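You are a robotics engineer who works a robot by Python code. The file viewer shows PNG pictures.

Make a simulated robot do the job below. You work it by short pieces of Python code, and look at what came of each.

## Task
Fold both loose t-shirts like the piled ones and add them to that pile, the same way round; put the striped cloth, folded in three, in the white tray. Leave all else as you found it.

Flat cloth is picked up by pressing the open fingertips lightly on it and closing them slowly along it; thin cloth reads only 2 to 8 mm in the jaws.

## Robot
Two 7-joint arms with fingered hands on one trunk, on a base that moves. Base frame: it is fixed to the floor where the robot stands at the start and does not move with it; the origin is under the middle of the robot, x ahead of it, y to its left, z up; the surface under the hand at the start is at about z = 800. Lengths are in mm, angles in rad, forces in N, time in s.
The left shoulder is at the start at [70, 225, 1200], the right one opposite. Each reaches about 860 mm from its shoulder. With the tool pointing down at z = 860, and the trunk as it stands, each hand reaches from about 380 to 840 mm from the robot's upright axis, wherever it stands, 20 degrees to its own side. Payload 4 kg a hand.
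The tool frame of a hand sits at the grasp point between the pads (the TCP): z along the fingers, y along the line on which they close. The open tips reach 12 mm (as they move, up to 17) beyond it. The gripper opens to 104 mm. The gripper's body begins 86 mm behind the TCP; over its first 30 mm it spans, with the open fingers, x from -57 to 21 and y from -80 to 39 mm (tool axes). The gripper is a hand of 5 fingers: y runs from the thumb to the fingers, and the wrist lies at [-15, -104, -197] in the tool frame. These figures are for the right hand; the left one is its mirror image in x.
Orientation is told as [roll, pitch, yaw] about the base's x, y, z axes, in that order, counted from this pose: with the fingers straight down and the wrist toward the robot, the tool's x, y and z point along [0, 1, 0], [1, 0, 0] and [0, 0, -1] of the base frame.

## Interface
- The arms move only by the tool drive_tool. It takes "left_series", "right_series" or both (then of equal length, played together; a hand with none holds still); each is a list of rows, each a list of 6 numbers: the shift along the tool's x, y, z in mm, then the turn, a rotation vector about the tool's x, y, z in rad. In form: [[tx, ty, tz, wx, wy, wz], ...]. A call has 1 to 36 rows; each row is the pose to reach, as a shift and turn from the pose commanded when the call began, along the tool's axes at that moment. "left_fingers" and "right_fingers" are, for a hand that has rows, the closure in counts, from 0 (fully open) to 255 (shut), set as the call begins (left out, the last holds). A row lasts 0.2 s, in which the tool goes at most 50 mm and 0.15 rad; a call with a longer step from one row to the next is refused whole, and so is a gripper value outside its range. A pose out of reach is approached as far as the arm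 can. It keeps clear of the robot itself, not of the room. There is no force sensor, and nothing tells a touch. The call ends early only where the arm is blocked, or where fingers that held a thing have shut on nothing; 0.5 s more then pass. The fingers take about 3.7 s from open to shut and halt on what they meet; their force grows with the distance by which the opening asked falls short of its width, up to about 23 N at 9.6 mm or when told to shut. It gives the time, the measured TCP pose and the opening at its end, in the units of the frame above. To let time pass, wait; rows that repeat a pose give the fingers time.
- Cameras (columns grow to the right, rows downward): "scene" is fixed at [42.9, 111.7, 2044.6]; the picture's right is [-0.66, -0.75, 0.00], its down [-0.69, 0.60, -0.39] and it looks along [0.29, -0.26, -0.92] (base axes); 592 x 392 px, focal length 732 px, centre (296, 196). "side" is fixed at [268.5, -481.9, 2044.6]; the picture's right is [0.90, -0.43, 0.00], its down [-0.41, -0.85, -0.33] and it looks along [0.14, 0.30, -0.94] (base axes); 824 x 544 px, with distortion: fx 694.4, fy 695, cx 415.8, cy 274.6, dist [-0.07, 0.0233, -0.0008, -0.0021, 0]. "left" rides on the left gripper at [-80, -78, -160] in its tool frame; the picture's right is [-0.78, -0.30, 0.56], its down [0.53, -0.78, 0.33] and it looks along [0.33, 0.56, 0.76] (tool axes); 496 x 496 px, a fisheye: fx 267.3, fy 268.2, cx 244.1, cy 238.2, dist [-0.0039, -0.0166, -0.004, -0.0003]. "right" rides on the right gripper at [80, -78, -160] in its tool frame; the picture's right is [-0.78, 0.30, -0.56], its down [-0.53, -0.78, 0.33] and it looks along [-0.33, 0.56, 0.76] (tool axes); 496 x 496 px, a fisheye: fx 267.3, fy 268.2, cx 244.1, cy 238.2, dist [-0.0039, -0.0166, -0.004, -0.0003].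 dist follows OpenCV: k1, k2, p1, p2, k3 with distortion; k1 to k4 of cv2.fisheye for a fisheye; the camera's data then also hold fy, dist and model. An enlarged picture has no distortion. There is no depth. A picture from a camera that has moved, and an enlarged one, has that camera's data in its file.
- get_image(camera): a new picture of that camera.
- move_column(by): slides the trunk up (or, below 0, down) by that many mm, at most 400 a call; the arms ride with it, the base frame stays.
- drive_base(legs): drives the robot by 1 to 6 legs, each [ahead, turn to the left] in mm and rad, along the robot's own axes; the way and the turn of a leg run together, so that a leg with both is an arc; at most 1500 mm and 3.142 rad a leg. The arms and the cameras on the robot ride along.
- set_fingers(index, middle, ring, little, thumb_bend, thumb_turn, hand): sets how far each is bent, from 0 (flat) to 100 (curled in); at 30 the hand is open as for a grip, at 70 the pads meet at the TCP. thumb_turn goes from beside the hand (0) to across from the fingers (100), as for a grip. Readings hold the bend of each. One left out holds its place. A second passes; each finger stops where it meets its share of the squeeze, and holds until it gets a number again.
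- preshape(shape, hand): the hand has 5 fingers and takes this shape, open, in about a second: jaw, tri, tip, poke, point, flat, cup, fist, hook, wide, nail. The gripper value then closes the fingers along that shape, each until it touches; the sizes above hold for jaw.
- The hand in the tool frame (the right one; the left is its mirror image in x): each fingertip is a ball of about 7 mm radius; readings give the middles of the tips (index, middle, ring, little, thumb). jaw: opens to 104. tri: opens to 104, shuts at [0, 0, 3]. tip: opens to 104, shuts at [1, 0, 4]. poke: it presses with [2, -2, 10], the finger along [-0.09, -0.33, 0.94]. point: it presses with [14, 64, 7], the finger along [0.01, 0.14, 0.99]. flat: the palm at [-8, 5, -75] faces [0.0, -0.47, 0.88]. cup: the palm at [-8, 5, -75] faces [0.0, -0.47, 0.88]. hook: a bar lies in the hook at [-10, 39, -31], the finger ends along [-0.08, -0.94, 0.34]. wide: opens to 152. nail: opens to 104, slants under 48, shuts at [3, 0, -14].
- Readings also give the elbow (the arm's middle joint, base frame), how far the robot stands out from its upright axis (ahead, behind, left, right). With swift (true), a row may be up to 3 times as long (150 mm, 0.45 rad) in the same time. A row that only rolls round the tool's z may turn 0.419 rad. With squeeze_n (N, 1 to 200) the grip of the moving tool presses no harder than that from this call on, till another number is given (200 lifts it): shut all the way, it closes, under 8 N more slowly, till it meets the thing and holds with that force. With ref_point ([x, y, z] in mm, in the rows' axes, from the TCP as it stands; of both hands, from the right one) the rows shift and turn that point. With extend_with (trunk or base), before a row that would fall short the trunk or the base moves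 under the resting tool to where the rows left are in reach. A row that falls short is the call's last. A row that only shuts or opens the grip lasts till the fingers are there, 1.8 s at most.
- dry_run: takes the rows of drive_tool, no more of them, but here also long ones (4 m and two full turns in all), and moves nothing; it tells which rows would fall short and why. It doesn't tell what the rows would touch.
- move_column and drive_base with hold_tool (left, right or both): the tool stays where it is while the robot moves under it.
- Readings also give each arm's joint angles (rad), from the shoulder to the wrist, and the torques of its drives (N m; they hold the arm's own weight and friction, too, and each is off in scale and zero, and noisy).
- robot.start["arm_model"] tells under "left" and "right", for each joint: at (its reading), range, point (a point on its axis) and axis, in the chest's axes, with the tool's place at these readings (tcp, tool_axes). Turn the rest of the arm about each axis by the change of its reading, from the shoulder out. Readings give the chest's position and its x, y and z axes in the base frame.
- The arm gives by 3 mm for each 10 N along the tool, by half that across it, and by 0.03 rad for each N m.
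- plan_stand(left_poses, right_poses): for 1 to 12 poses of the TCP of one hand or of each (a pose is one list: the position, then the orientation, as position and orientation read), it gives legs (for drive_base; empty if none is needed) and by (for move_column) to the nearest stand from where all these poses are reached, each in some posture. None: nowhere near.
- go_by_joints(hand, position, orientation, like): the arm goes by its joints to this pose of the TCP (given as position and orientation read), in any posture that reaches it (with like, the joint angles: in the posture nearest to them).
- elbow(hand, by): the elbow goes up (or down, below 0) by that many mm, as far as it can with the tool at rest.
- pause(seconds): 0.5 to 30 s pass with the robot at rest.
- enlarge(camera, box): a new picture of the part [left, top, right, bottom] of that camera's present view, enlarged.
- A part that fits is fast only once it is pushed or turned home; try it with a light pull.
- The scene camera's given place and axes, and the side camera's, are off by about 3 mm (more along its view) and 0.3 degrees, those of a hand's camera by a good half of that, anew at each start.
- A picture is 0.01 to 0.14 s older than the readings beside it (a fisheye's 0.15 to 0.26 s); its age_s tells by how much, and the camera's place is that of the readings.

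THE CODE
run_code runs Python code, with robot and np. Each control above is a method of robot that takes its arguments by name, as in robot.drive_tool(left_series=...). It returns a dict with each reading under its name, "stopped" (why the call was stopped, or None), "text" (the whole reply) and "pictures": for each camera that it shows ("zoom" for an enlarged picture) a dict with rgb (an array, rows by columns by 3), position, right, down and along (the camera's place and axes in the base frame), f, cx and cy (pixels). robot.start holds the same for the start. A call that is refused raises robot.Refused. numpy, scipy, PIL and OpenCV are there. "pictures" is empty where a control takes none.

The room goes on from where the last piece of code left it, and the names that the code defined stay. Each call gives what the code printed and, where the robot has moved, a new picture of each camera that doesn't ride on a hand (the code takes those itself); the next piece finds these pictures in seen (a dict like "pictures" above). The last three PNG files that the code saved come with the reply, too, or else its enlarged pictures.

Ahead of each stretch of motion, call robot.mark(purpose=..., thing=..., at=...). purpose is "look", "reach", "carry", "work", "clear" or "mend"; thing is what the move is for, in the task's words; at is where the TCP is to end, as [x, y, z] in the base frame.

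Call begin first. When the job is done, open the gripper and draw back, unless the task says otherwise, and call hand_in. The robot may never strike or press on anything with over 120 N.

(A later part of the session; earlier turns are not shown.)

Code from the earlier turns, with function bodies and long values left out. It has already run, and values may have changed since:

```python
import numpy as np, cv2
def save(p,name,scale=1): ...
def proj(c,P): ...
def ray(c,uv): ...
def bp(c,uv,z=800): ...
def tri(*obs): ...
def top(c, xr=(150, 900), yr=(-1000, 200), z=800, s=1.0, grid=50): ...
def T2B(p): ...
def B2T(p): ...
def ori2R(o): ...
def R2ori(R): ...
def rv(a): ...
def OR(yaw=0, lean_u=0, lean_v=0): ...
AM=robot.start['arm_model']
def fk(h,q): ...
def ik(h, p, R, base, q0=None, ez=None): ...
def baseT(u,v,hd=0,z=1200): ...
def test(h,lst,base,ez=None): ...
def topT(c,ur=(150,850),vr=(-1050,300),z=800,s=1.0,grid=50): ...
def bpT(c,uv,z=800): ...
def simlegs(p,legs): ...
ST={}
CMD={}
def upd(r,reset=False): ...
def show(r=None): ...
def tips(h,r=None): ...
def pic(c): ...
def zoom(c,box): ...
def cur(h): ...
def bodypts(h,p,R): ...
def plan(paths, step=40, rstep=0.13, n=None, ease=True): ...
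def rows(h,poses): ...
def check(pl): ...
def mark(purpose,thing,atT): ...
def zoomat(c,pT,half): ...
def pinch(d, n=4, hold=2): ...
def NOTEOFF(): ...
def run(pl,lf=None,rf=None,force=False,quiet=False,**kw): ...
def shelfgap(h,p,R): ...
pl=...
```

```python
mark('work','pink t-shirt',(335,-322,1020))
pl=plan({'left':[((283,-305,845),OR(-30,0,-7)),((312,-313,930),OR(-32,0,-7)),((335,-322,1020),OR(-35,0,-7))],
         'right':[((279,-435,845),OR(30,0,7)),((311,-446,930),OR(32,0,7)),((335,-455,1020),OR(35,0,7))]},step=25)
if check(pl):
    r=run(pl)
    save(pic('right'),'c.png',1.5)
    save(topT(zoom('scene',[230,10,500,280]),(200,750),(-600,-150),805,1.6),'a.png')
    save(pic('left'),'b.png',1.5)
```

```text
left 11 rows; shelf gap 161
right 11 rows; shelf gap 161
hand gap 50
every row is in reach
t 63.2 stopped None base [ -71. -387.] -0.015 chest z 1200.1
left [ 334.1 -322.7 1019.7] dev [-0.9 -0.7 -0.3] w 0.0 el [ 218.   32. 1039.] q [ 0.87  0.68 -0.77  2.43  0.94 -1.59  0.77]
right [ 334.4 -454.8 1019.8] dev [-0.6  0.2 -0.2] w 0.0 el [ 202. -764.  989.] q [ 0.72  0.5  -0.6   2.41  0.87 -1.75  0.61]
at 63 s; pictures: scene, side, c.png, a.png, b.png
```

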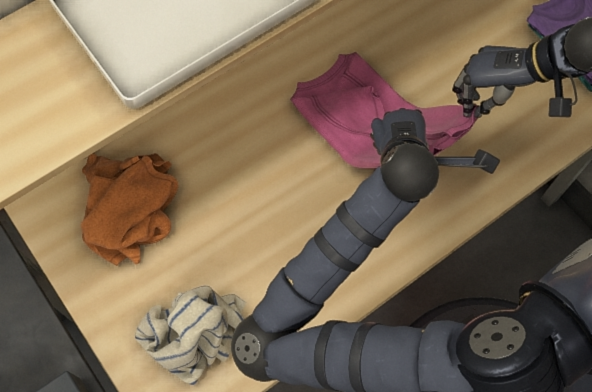

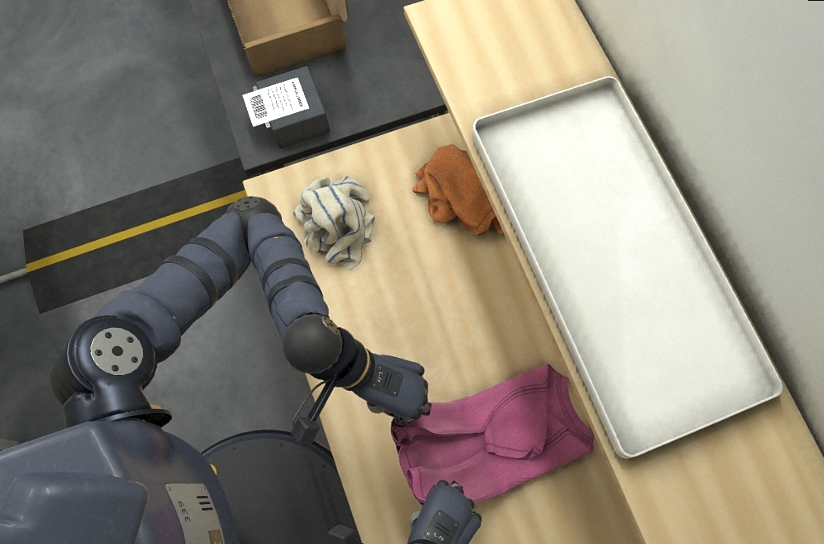

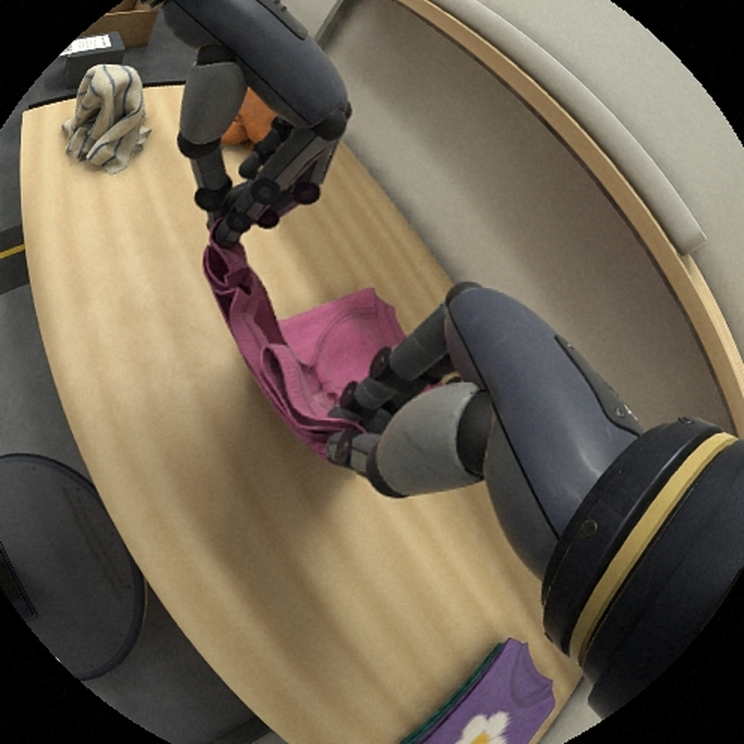

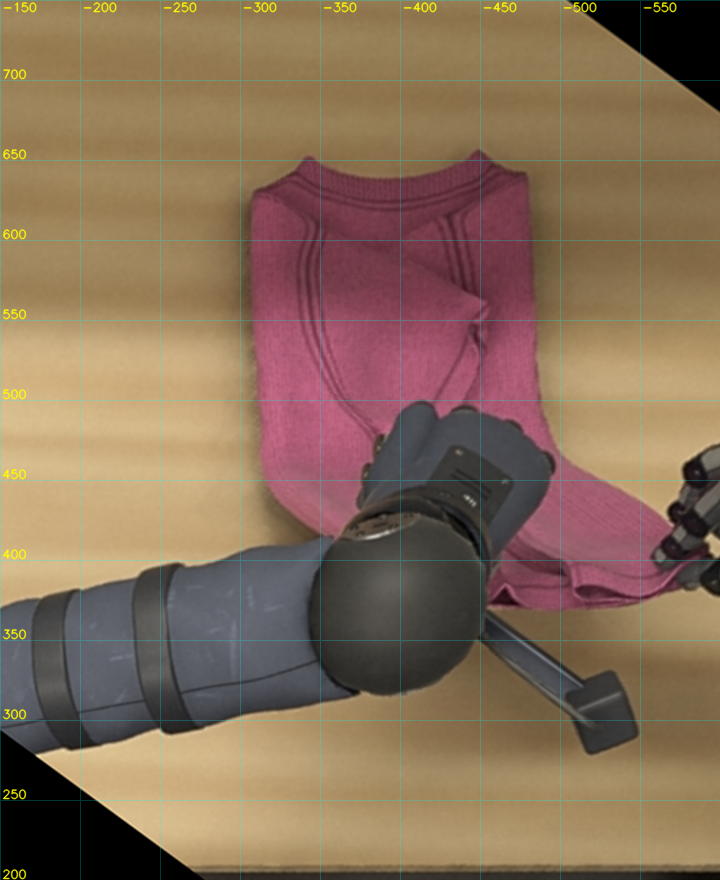

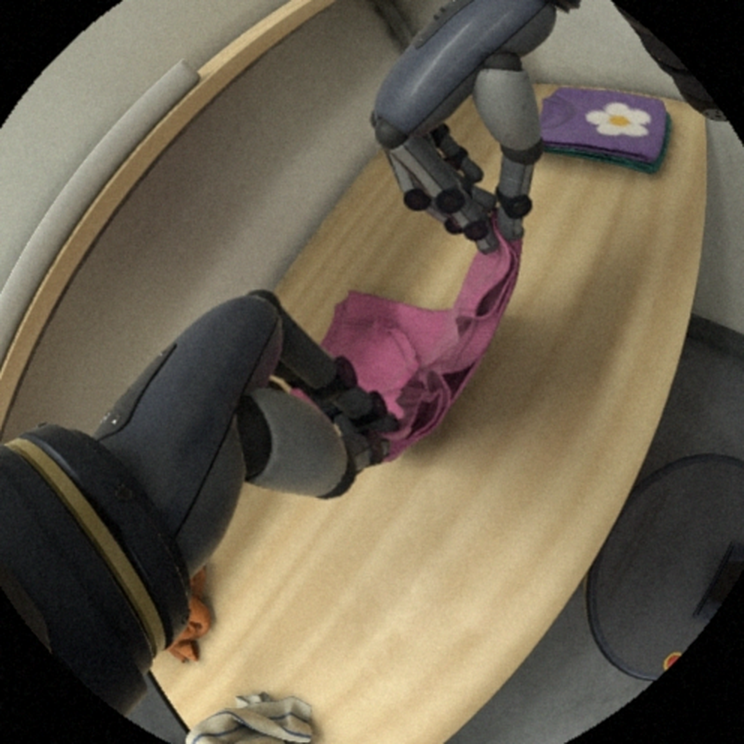

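```python
mark('work','pink t-shirt',(603,-321,829))
pl=plan({'left':[((428,-326,985),OR(-33,0,-7)),((518,-324,942),OR(-30,3,-7)),((582,-322,872),OR(-28,6,-7)),((602,-320,830),OR(-27,8,-7))],
         'right':[((432,-461,985),OR(36,0,7)),((524,-460,942),OR(35,3,7)),((590,-458,872),OR(34,6,7)),((610,-456,830),OR(33,8,7))]},step=28)
if check(pl):
    r=run(pl)
    save(pic('right'),'c.png',1.5)
    save(topT(zoom('scene',[230,10,500,280]),(300,750),(-600,-150),808,2),'a.png')
    save(pic('left'),'b.png',1.5)
```

```text
left 14 rows; shelf gap 62
right 14 rows; shelf gap 52
hand gap 57
every row is in reach
t 66.9 stopped None base [ -71. -387.] -0.015 chest z 1199.3
left [ 601.4 -320.6  830.2] dev [-0.6 -0.6  0.2] w 0.0 el [239. -52. 995.] q [ 0.81  0.4  -0.91  1.33  0.67 -0.83  0.28]
right [ 610.1 -456.1  830.4] dev [ 0.1 -0.1  0.4] w 0.0 el [ 229. -689.  976.] q [ 0.76  0.27 -0.7   1.23  0.72 -0.88 -0.07]
at 67 s; pictures: scene, side, c.png, a.png, b.png
```

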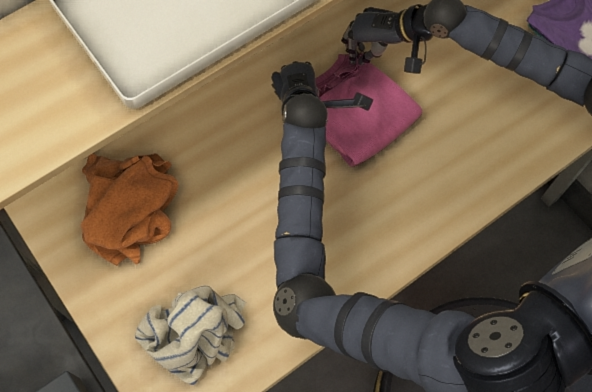

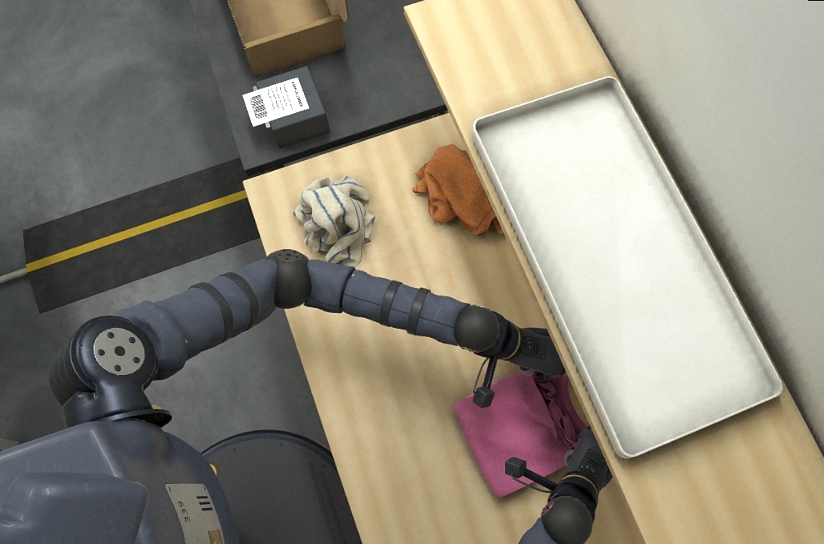

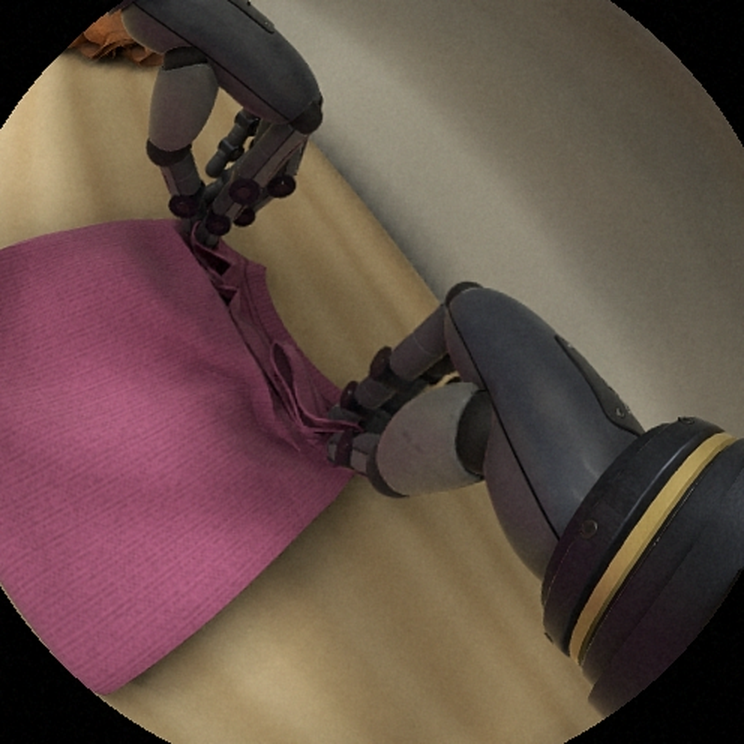

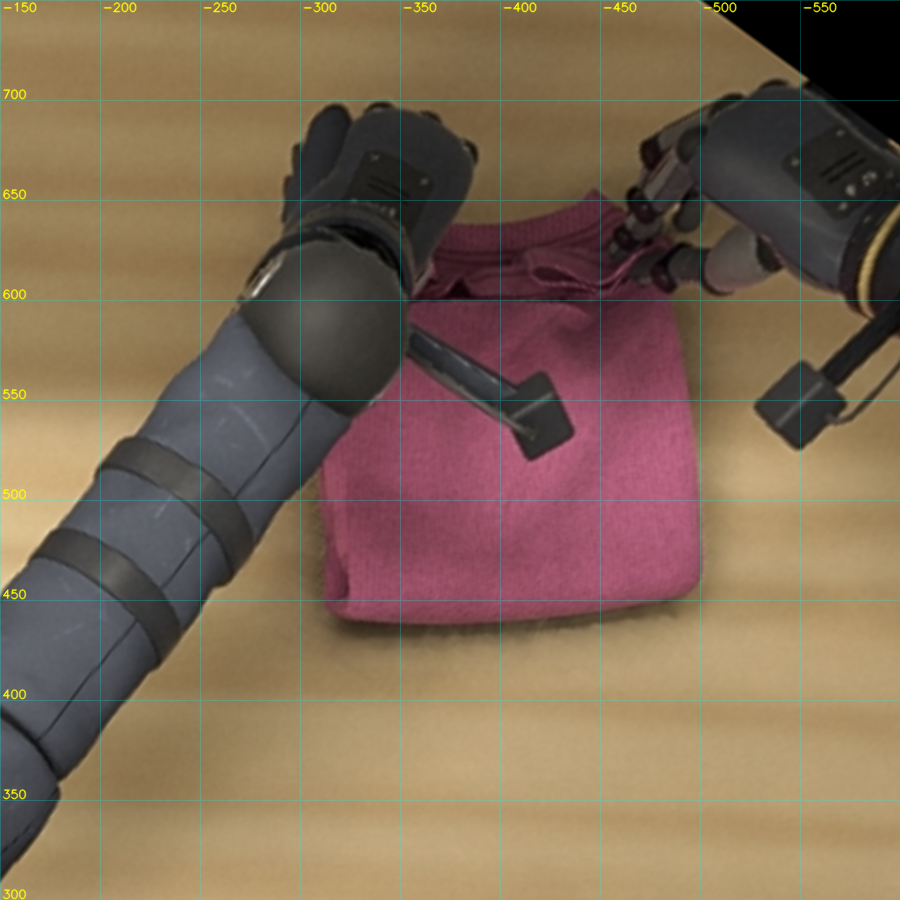

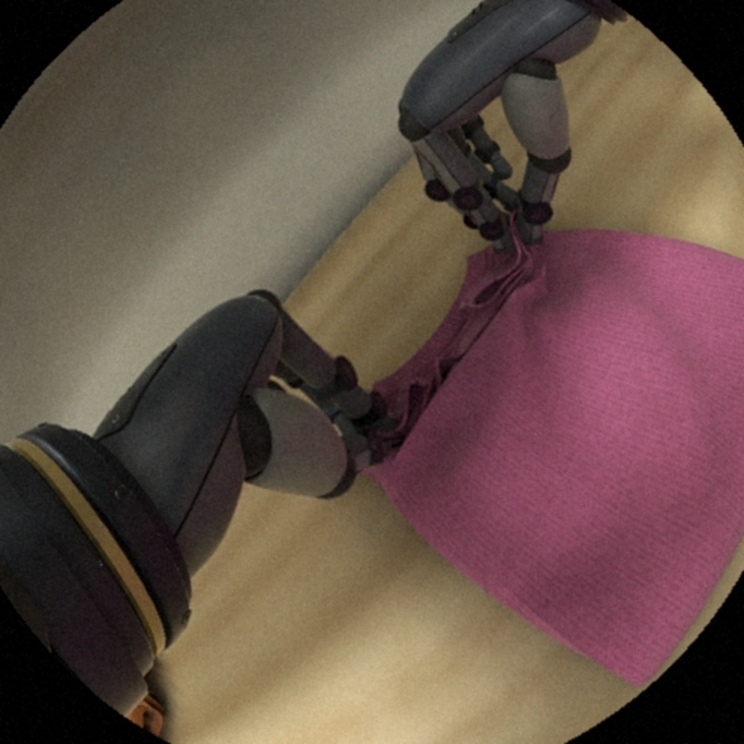

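```python
mark('clear','pink t-shirt',(615,-323,850))
pl=plan({'left':[((613,-324,831),OR(-27,8,-7)),((616,-322,852),OR(-25,8,-7))],
         'right':[((621,-451,831),OR(33,8,7)),((624,-452,852),OR(30,8,7))]},step=4,n=8,ease=False)
r=run(pl,lf=145,rf=145)
save(zoom('right',[70,110,330,370]),'a.png',1.8)
save(zoom('left',[170,110,430,370]),'b.png',1.8)
save(topT(pic('left'),(400,700),(-550,-250),810,2.5),'c.png')
```

```text
t 69.0 stopped None base [ -71. -387.] -0.015 chest z 1199.2
left [ 616.  -322.1  852.4] dev [ 0.  -0.1  0.4] w 45.5 el [ 251.  -60. 1004.] q [ 0.86  0.37 -0.9   1.31  0.66 -0.88  0.3 ]
right [ 624.4 -451.8  852.3] dev [0.4 0.2 0.3] w 45.9 el [ 241. -680.  986.] q [ 0.81  0.24 -0.69  1.2   0.68 -0.92 -0.01]
at 69 s; pictures: scene, side, a.png, b.png, c.png
```

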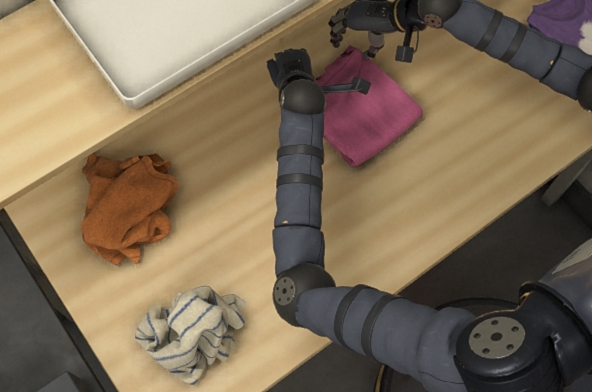

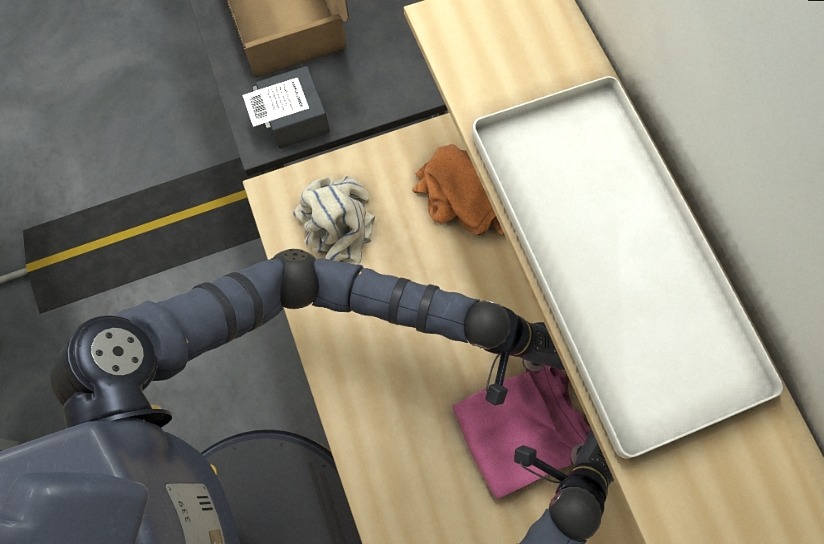

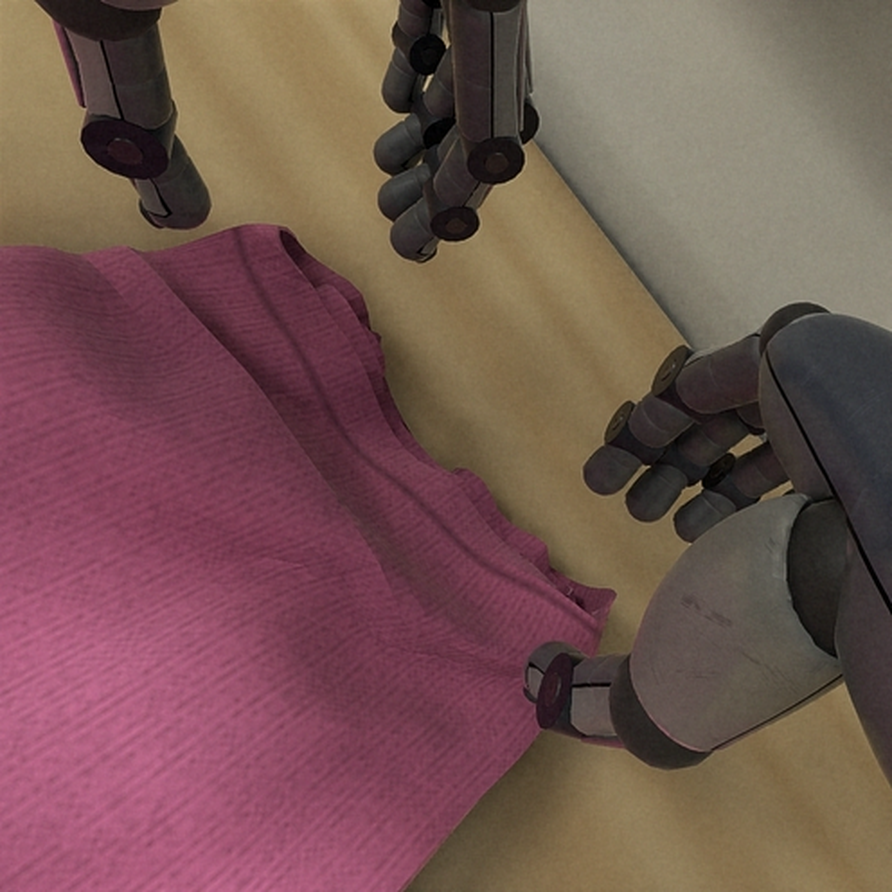

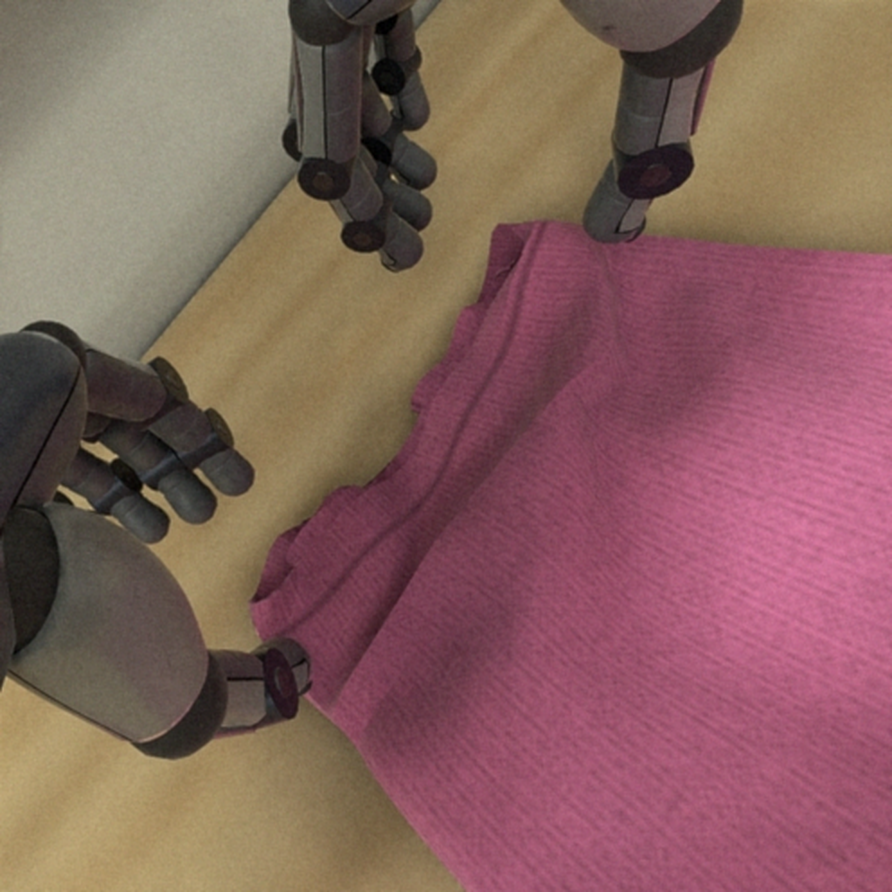

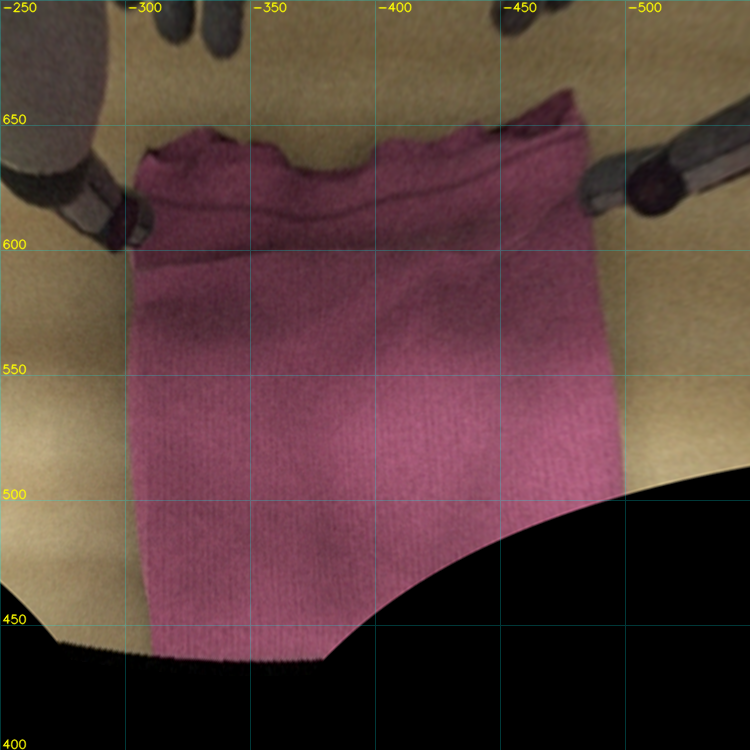

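```python
zr=zoom('right',[70,110,330,370]); zl=zoom('left',[170,110,430,370])
for a,b in [((613,592),(498,225)),((285,227),(252,601))]:
    P=tri((zr,np.array(a)/1.8),(zl,np.array(b)/1.8)); print(np.round(B2T(P[0]),1),P[1])
def best(h,p,R,base):
    res=[]
    for q0 in (ST[h+'_joint angles'],AM[h]['at'],[0.8,0.3,-1.0,1.7,0.3,-1.5,1.5],[0.9,0.9,-0.9,1.7,1.3,-1.3,-1.0]):
        q,e,el,wr=ik(h,T2B(p),R,base,q0); rg=np.array(AM[h]['range'])
        res.append((round(e),-np.minimum(q-rg[:,0],rg[:,1]-q).min(),q,el,wr))
    res.sort(key=lambda x:x[:2]); e,m,q,el,wr=res[0]
    print(h,p,'err',e,'margin %.2f'%-m,np.round(q,2),'el',np.round(el),'wr',np.round(wr))
b0=baseT(-71,-387,-0.015)
print('k2 end'); 
best('left',(340,-470,825),OR(25,0,-5),b0); best('right',(470,-440,825),OR(105,0,5),b0)
best('left',(340,-300,1000),OR(25,0,-5),b0); best('right',(470,-270,1000),OR(105,0,5),b0)
for bb in (baseT(-71,-387,-0.47),baseT(-10,-425,-0.55),baseT(-71,-387,-0.7)):
    print('k3',bb)
    best('left',(470,-440,812),OR(-115),bb); best('right',(340,-470,812),OR(-60),bb)
    best('left',(465,-800,850),OR(-55),bb); best('right',(465,-935,850),OR(0),bb)
    best('left',(290,-800,1040),OR(-55),bb); best('right',(290,-935,1040),OR(0),bb)
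```

```text
[ 639.7 -460.8  832.8] [2.2, 2.2]
[ 617.1 -314.5  834.7] [1.9, 1.9]
k2 end
left (340, -470, 825) err 0 margin 0.08 [ 0.38 -0.11 -1.06  1.78 -0.35 -1.93  1.39] el [ 130. -220.  901.] wr [ 239. -483. 1024.]
right (470, -440, 825) err 0 margin 0.64 [ 0.89  0.35 -0.93  1.19  1.54 -1.37 -1.3 ] el [ 246. -715. 1011.] wr [ 511. -554. 1013.]
left (340, -300, 1000) err 0 margin 0.02 [ 1.43  0.56 -1.44  2.36  0.97 -1.99  2.12] el [ 293.   -9. 1163.] wr [ 239. -313. 1199.]
right (470, -270, 1000) err 0 margin 0.40 [ 1.21 -0.   -0.95  1.11  1.51 -1.45 -0.9 ] el [ 309. -600. 1095.] wr [ 511. -384. 1188.]
k3 (np.float64(-102.83971330511957), np.float64(-379.7815074056671), -0.5529999999999999, 1200)
left (470, -440, 812) err 0 margin 0.77 [ 0.71  0.77 -0.86  1.51  1.57 -1.24 -1.11] el [ 346. -100. 1022.] wr [ 528. -352. 1009.]
right (340, -470, 812) err 0 margin 0.03 [ 0.36 -0.29 -1.08  1.53 -0.5  -1.97  1.47] el [  46. -574.  913.] wr [ 275. -387. 1009.]
left (465, -800, 850) err 0 margin 0.24 [ 1.08 -0.16 -1.09  0.8   0.61 -0.98  0.41] el [ 320. -411. 1056.] wr [ 417. -706. 1047.]
right (465, -935, 850) err 0 margin 0.85 [ 1.02  0.47 -0.83  0.88  1.09 -0.96 -0.3 ] el [  63. -860. 1055.] wr [ 361. -950. 1047.]
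left (290, -800, 1040) err 0 margin 0.18 [ 1.25 -0.22 -1.1   1.42  0.61 -1.62  0.83] el [ 324. -436. 1108.] wr [ 242. -706. 1237.]
right (290, -935, 1040) err 0 margin 0.67 [ 0.98  1.05 -0.66  1.73  1.32 -1.34  0.03] el [-101. -939. 1117.] wr [ 186. -950. 1237.]
k3 (np.float64(-45.20008713907438), np.float64(-422.7078803649395), -0.633, 1200)
left (470, -440, 812) err 0 margin 0.66 [ 0.53  1.09 -0.88  1.86  1.63 -1.02 -1.01] el [ 397.  -75. 1063.] wr [ 528. -352. 1009.]
right (340, -470, 812) err 0 margin 0.02 [ 0.15 -0.36 -1.19  1.6  -0.7  -1.99  1.42] el [  46. -568.  902.] wr [ 275. -387. 1009.]
left (465, -800, 850) err 0 margin 0.53 [ 0.99  0.13 -1.2   1.35  0.53 -1.18  0.72] el [ 417. -396. 1024.] wr [ 417. -706. 1047.]
right (465, -935, 850) err 0 margin 0.93 [ 0.9   0.53 -0.85  1.25  0.98 -1.02 -0.09] el [  53. -909. 1029.] wr [ 361. -950. 1047.]
left (290, -800, 1040) err 0 margin 0.19 [ 1.2  -0.13 -1.13  1.74  0.6  -1.82  1.04] el [ 397. -480. 1090.] wr [ 242. -706. 1237.]
right (290, -935, 1040) err 0 margin 0.56 [ 0.94  1.1  -0.65  1.95  1.34 -1.34  0.14] el [-100. -972. 1117.] wr [ 186. -950. 1237.]
k3 (np.float64(-102.83971330511957), np.float64(-379.7815074056671), -0.7829999999999999, 1200)
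left (470, -440, 812) err 0 margin 0.81 [ 0.5   1.16 -0.81  1.7   1.75 -1.01 -1.11] el [ 381.  -86. 1078.] wr [ 528. -352. 1009.]
right (340, -470, 812) err 0 margin 0.02 [ 0.67 -0.38 -1.47  1.35 -0.   -1.94  1.75] el [  72. -618.  967.] wr [ 275. -387. 1009.]
left (465, -800, 850) err 0 margin 0.63 [ 1.02  0.23 -1.09  1.18  0.59 -1.1   0.62] el [ 380. -398. 1037.] wr [ 417. -706. 1047.]
right (465, -935, 850) err 3 margin 0.09 [ 1.27 -0.08 -0.5   0.13  0.89 -0.86 -0.75] el [ 105. -781. 1121.] wr [ 357. -947. 1047.]
left (290, -800, 1040) err 0 margin 0.27 [ 1.22  0.06 -1.05  1.66  0.62 -1.74  0.95] el [ 368. -460. 1095.] wr [ 242. -706. 1237.]
right (290, -935, 1040) err 0 margin 0.60 [ 1.15  0.65 -0.78  1.52  1.21 -1.4  -0.06] el [ -92. -912. 1102.] wr [ 186. -950. 1237.]
at 69 s; pictures: 127_zoom.png, 128_zoom.png
```

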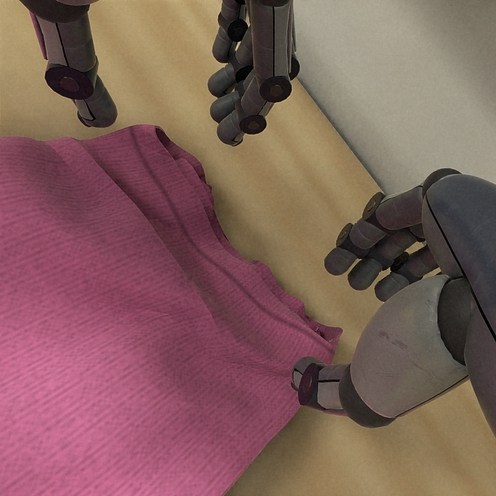

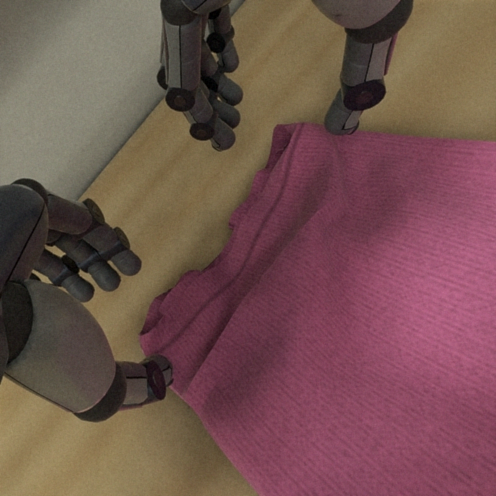

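```python
save(zoomat('scene',(590,-400,815),50),'a.png',1.8)
save(zoomat('side',(560,-390,815),70),'b.png',1.3)
for a,b in [((455,468),(352,487)),((131,248),(330,712)),((385,580),(606,370))]:
    P=tri((zr,np.array(a)/1.8),(zl,np.array(b)/1.8)); print(np.round(B2T(P[0]),1),P[1])
A=topT(zr,(520,700),(-520,-270),828,2.5); B=topT(zl,(520,700),(-520,-270),828,2.5)
save(np.vstack([A,B]),'c.png')
```

```text
[ 715.6 -373.9  702.4] [3.2, 3.2]
[ 579.3 -308.3  826.1] [2.2, 2.2]
[ 575.1 -421.8  840.8] [0.3, 0.3]
at 69 s; pictures: a.png, b.png, c.png
```

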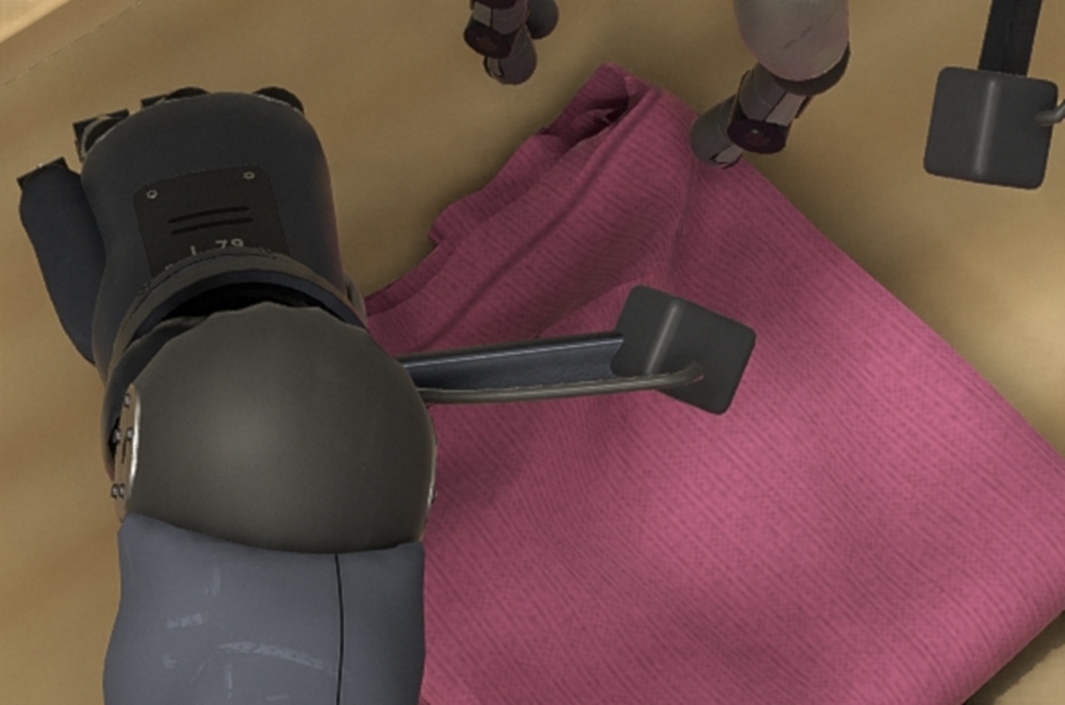

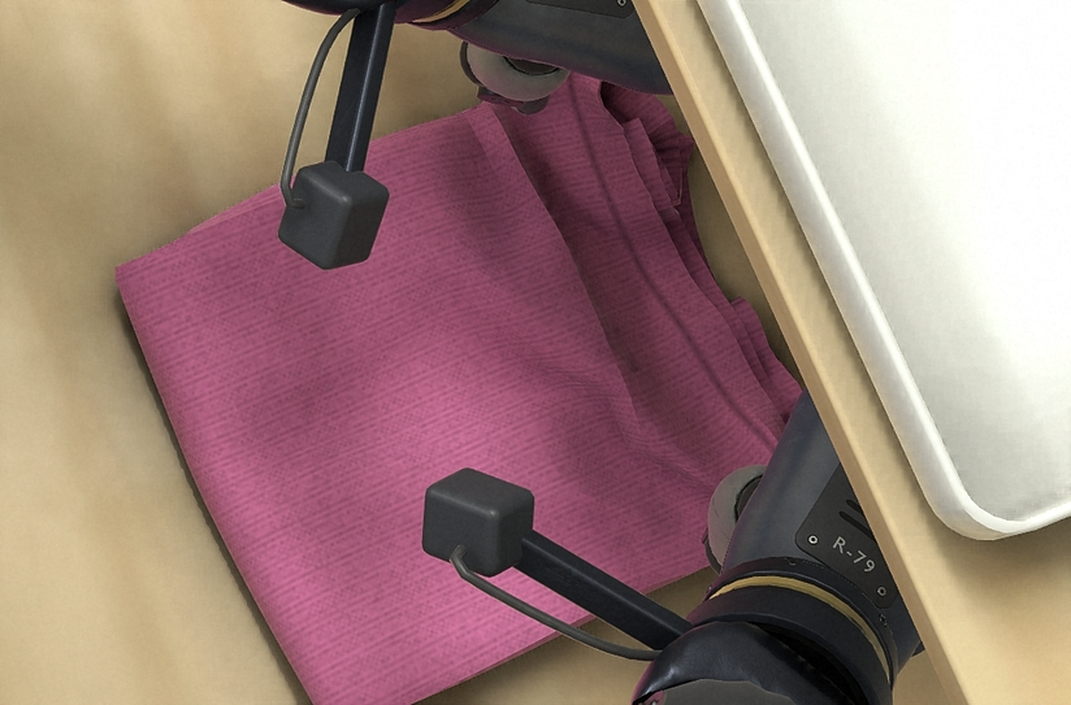

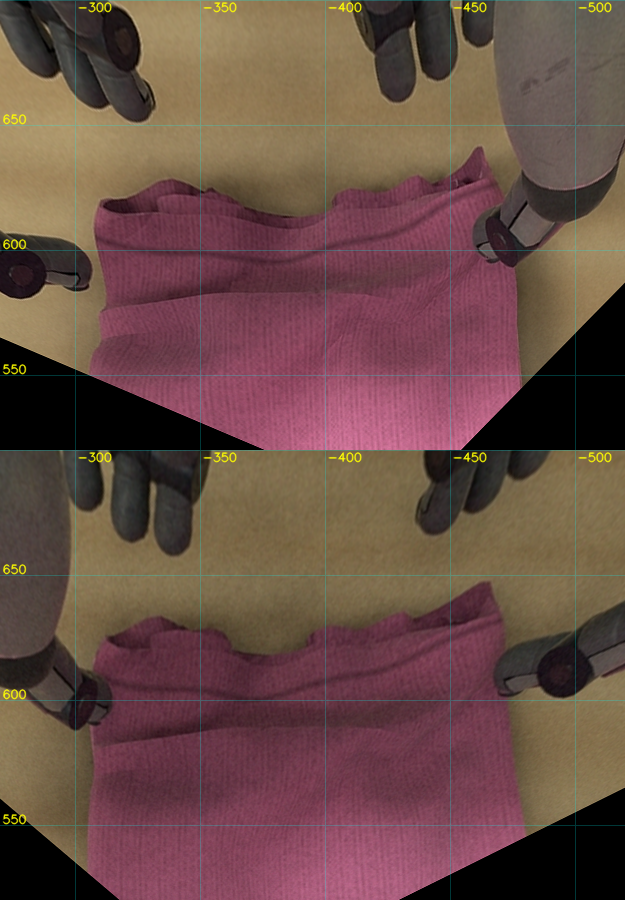

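```python
mark('reach','pink t-shirt',(598,-316,813))
pl=plan({'left':[((604,-314,856),OR(-55,3,-6)),((598,-316,838),OR(-70,2,-6)),((598,-316,812.5),OR(-70,2,-6))],
         'right':[((630,-452,856),OR(15,-2,2)),((631,-452,838),OR(10,-5,1)),((631,-452,812.5),OR(10,-5,1))]},step=14)
if check(pl):
    run(pl,lf=162,rf=140)
    for h in('left','right'): print(np.round(tips(h),1))
    save(zoom('left',[150,150,390,390]),'a.png',1.5)
    save(zoom('right',[100,130,340,370]),'b.png',1.5)
```

```text
left 10 rows; shelf gap 51
right 10 rows; shelf gap 37
hand gap 46
every row is in reach
t 71.5 stopped None base [ -71. -387.] -0.015 chest z 1199.4
left [ 598.1 -316.9  816. ] dev [ 0.1 -0.9  3.5] w 36.5 el [ 278.  -89. 1030.] q [ 0.98  0.28 -0.88  0.84  1.47 -1.04 -1.03]
right [ 631.1 -451.6  815.6] dev [0.1 0.4 3.1] w 47.3 el [ 270. -623. 1012.] q [ 0.92  0.06 -0.71  0.9   0.44 -1.11  0.34]
[[ 602.2 -343.7  814.7]
 [ 617.5 -337.9  814.6]
 [ 633.7 -332.9  819. ]
 [ 646.4 -328.3  830.9]
 [ 589.2 -291.8  810.3]]
[[ 659.6 -440.6  809.3]
 [ 661.6 -457.2  808.8]
 [ 665.4 -472.6  812.1]
 [ 672.4 -488.3  824.3]
 [ 598.7 -456.4  815.5]]
at 72 s; pictures: scene, side, a.png, b.png
```

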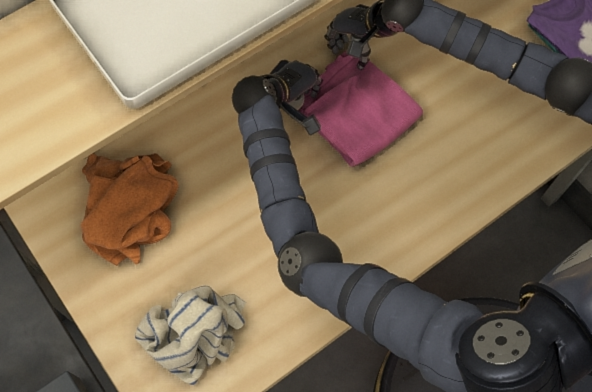

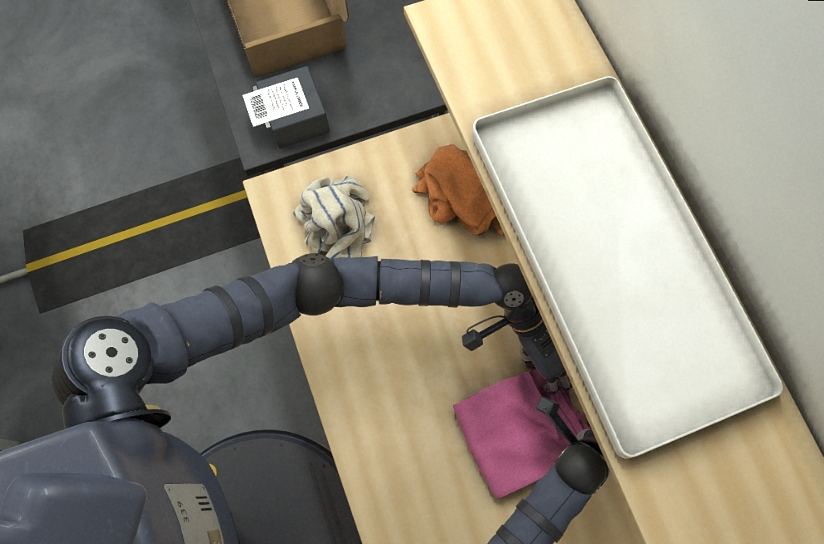

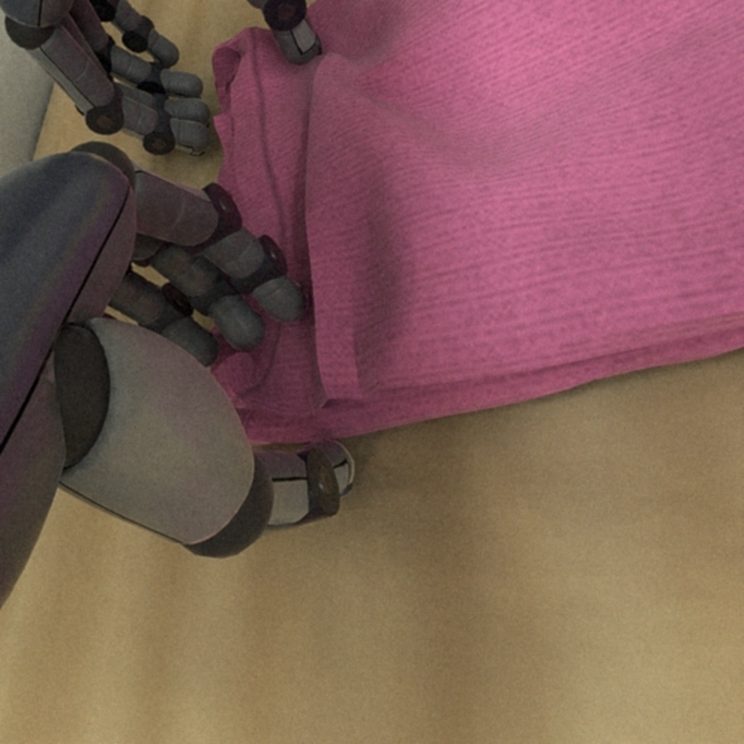

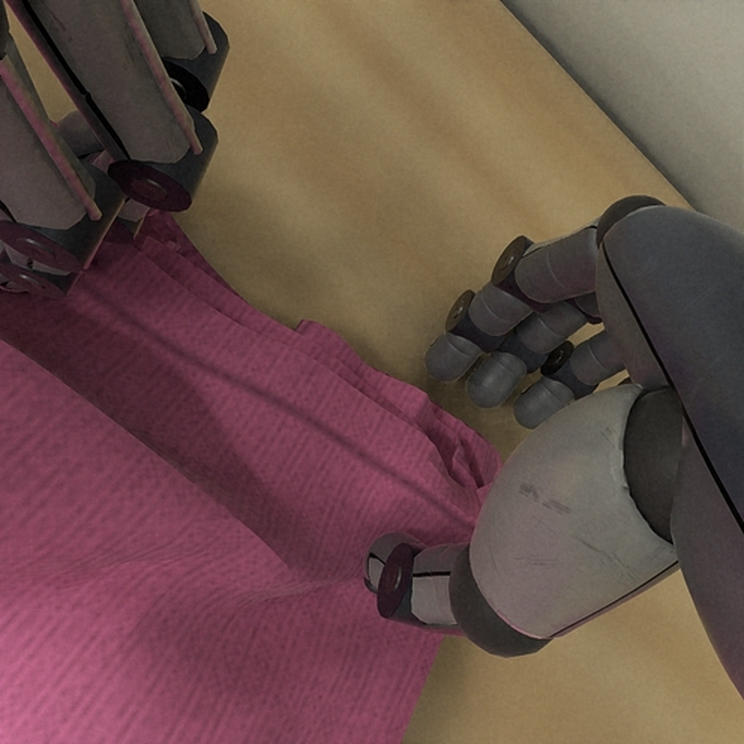

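```python
pinch({'left':(4,-11,-1),'right':(-18,-3,-1)},n=4,hold=3)
save(zoom('left',[150,150,390,390]),'a.png',1.5)
mark('carry','pink t-shirt',(445,-335,1030))
pl=plan({'left':[((590,-328,850),OR(-70,12,-6)),((540,-331,915),OR(-68,22,-6)),((470,-335,985),OR(-62,18,-6)),((440,-337,1035),OR(-55,10,-6))],
         'right':[((603,-457,850),OR(10,8,1)),((554,-460,915),OR(12,20,1)),((486,-464,985),OR(16,18,1)),((460,-465,1035),OR(22,10,1))]},step=25)
if check(pl):
    r=run(pl)
    save(pic('right'),'b.png',1.5)
    save(pic('left'),'c.png',1.5)
```

```text
t 73.4 stopped None base [ -71. -387.] -0.015 chest z 1199.3
left [ 602.1 -329.7  817.4] dev [ 0.1 -2.7  5.9] w 2.9 el [ 283. -101. 1032.] q [ 0.99  0.24 -0.88  0.8   1.46 -1.03 -1.04]
right [ 613.4 -454.1  817.4] dev [0.4 0.9 5.9] w 1.7 el [ 259. -637.  997.] q [ 0.87  0.1  -0.72  1.04  0.42 -1.16  0.38]
left 13 rows; shelf gap 60
right 13 rows; shelf gap 47
hand gap 48
every row is in reach
t 76.7 stopped None base [ -71. -387.] -0.015 chest z 1200.5
left [ 439.6 -337.4 1034.8] dev [-0.4 -0.4 -0.2] w 0.0 el [ 240.   19. 1056.] q [ 0.96  0.64 -0.8   2.08  1.05 -1.3   0.17]
right [ 459.4 -465.4 1035.2] dev [-0.6 -0.4  0.2] w 0.0 el [ 234. -720.  996.] q [ 0.81  0.36 -0.62  2.12  0.5  -1.73  0.49]
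at 77 s; pictures: scene, side, a.png, b.png, c.png
```

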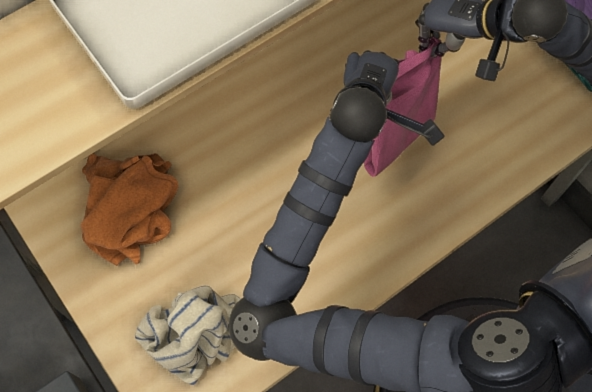

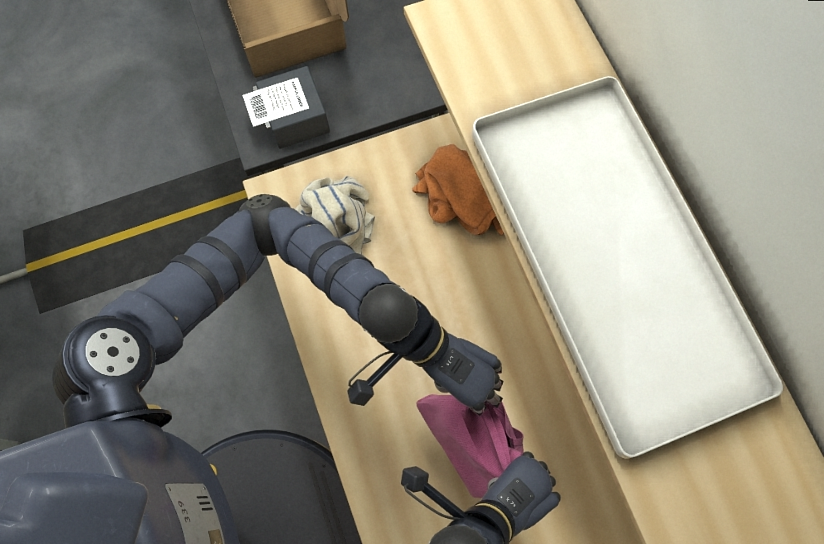

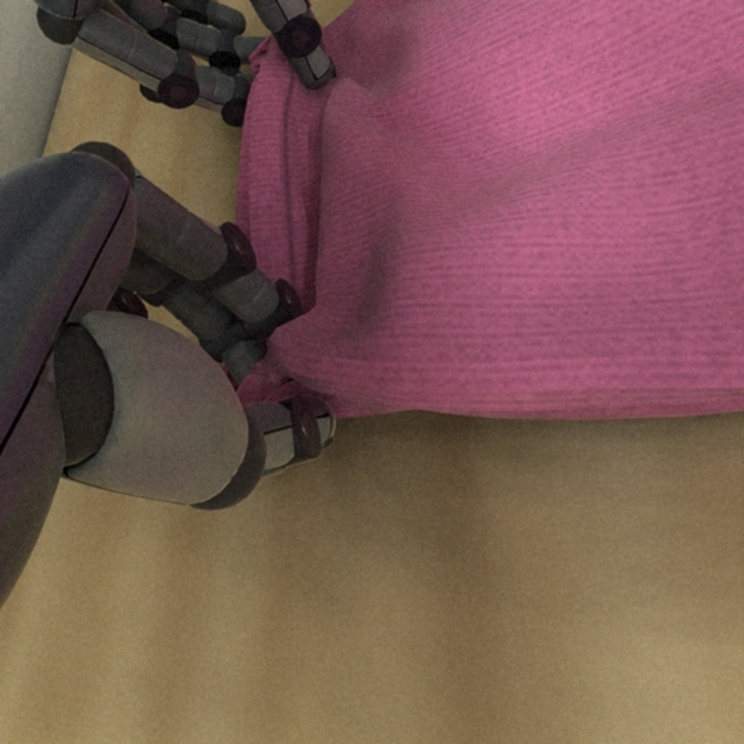

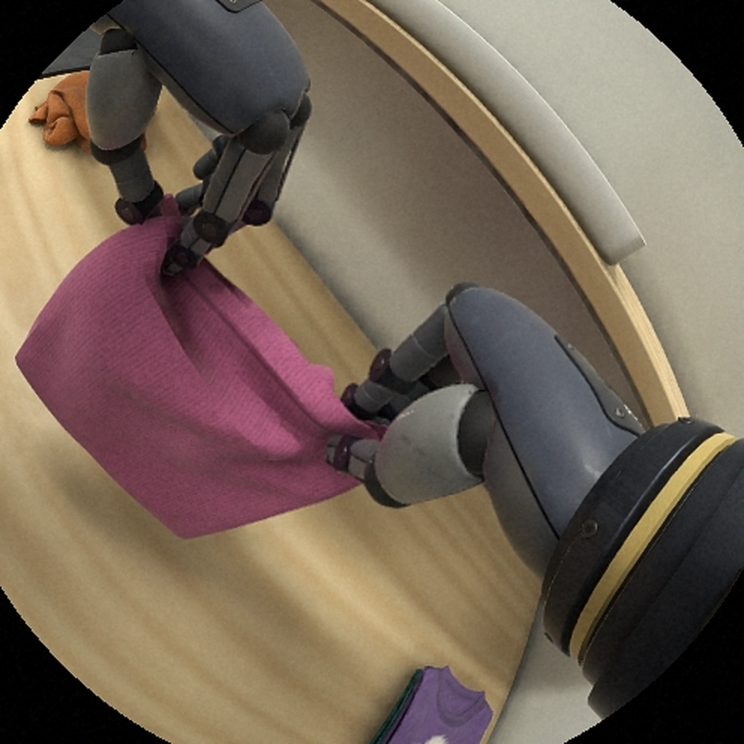

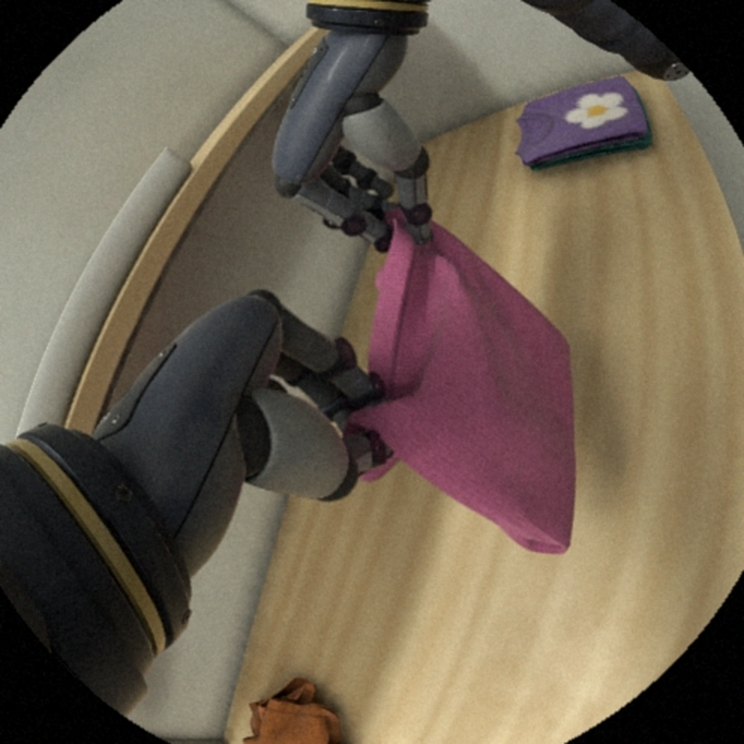

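```python
Lp=pic('left'); Rp=pic('right')
for a,b in [((17,359),(565,548)),((187,538),(569,345))]:
    P=tri((Rp,np.array(a)/1.5),(Lp,np.array(b)/1.5)); print(np.round(B2T(P[0]),1),P[1])
def pair(c,ang,sp,z):
    # centre c=(u,v); ang: turn (deg) of the line from right to left hand, 0 = along +v
    a=np.radians(90+ang); d=np.array([np.cos(a),np.sin(a)])*sp/2
    return (c[0]+d[0],c[1]+d[1],z),(c[0]-d[0],c[1]-d[1],z)
def OL(yaw,ang,lf=0,ls=0):
    # lean given in the pair's frame (turned by ang): lf along its forward, ls along its left
    a=np.radians(ang); return OR(yaw,lf*np.cos(a)-ls*np.sin(a),lf*np.sin(a)+ls*np.cos(a))
WP=[((425,-365),40,1035,-35,52,8,10),((405,-305),75,1030,-10,82,4,14),((400,-275),100,1005,6,105,0,18),((410,-335),100,965,6,105,0,18),((422,-410),100,895,4,105,0,14),((428,-445),100,832,2,105,0,8)]
P={'left':[],'right':[]}
for c,ang,z,yl,yr,lfl,lfr in WP:
    a,b=pair(c,ang,130,z); P['left'].append((a,OL(yl,ang,lfl,-6))); P['right'].append((b,OL(yr,ang,lfr,3)))
pl=plan(P,step=28); check(pl)
```

```text
[ 368.6 -301.6  917. ] [2.1, 2.1]
[ 405.5 -468.1  864.4] [0.8, 0.8]
left 22 rows; shelf gap 78
right 22 rows; shelf gap -21
hand gap 46
every row is in reach
at 77 s; pictures: scene, side
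```

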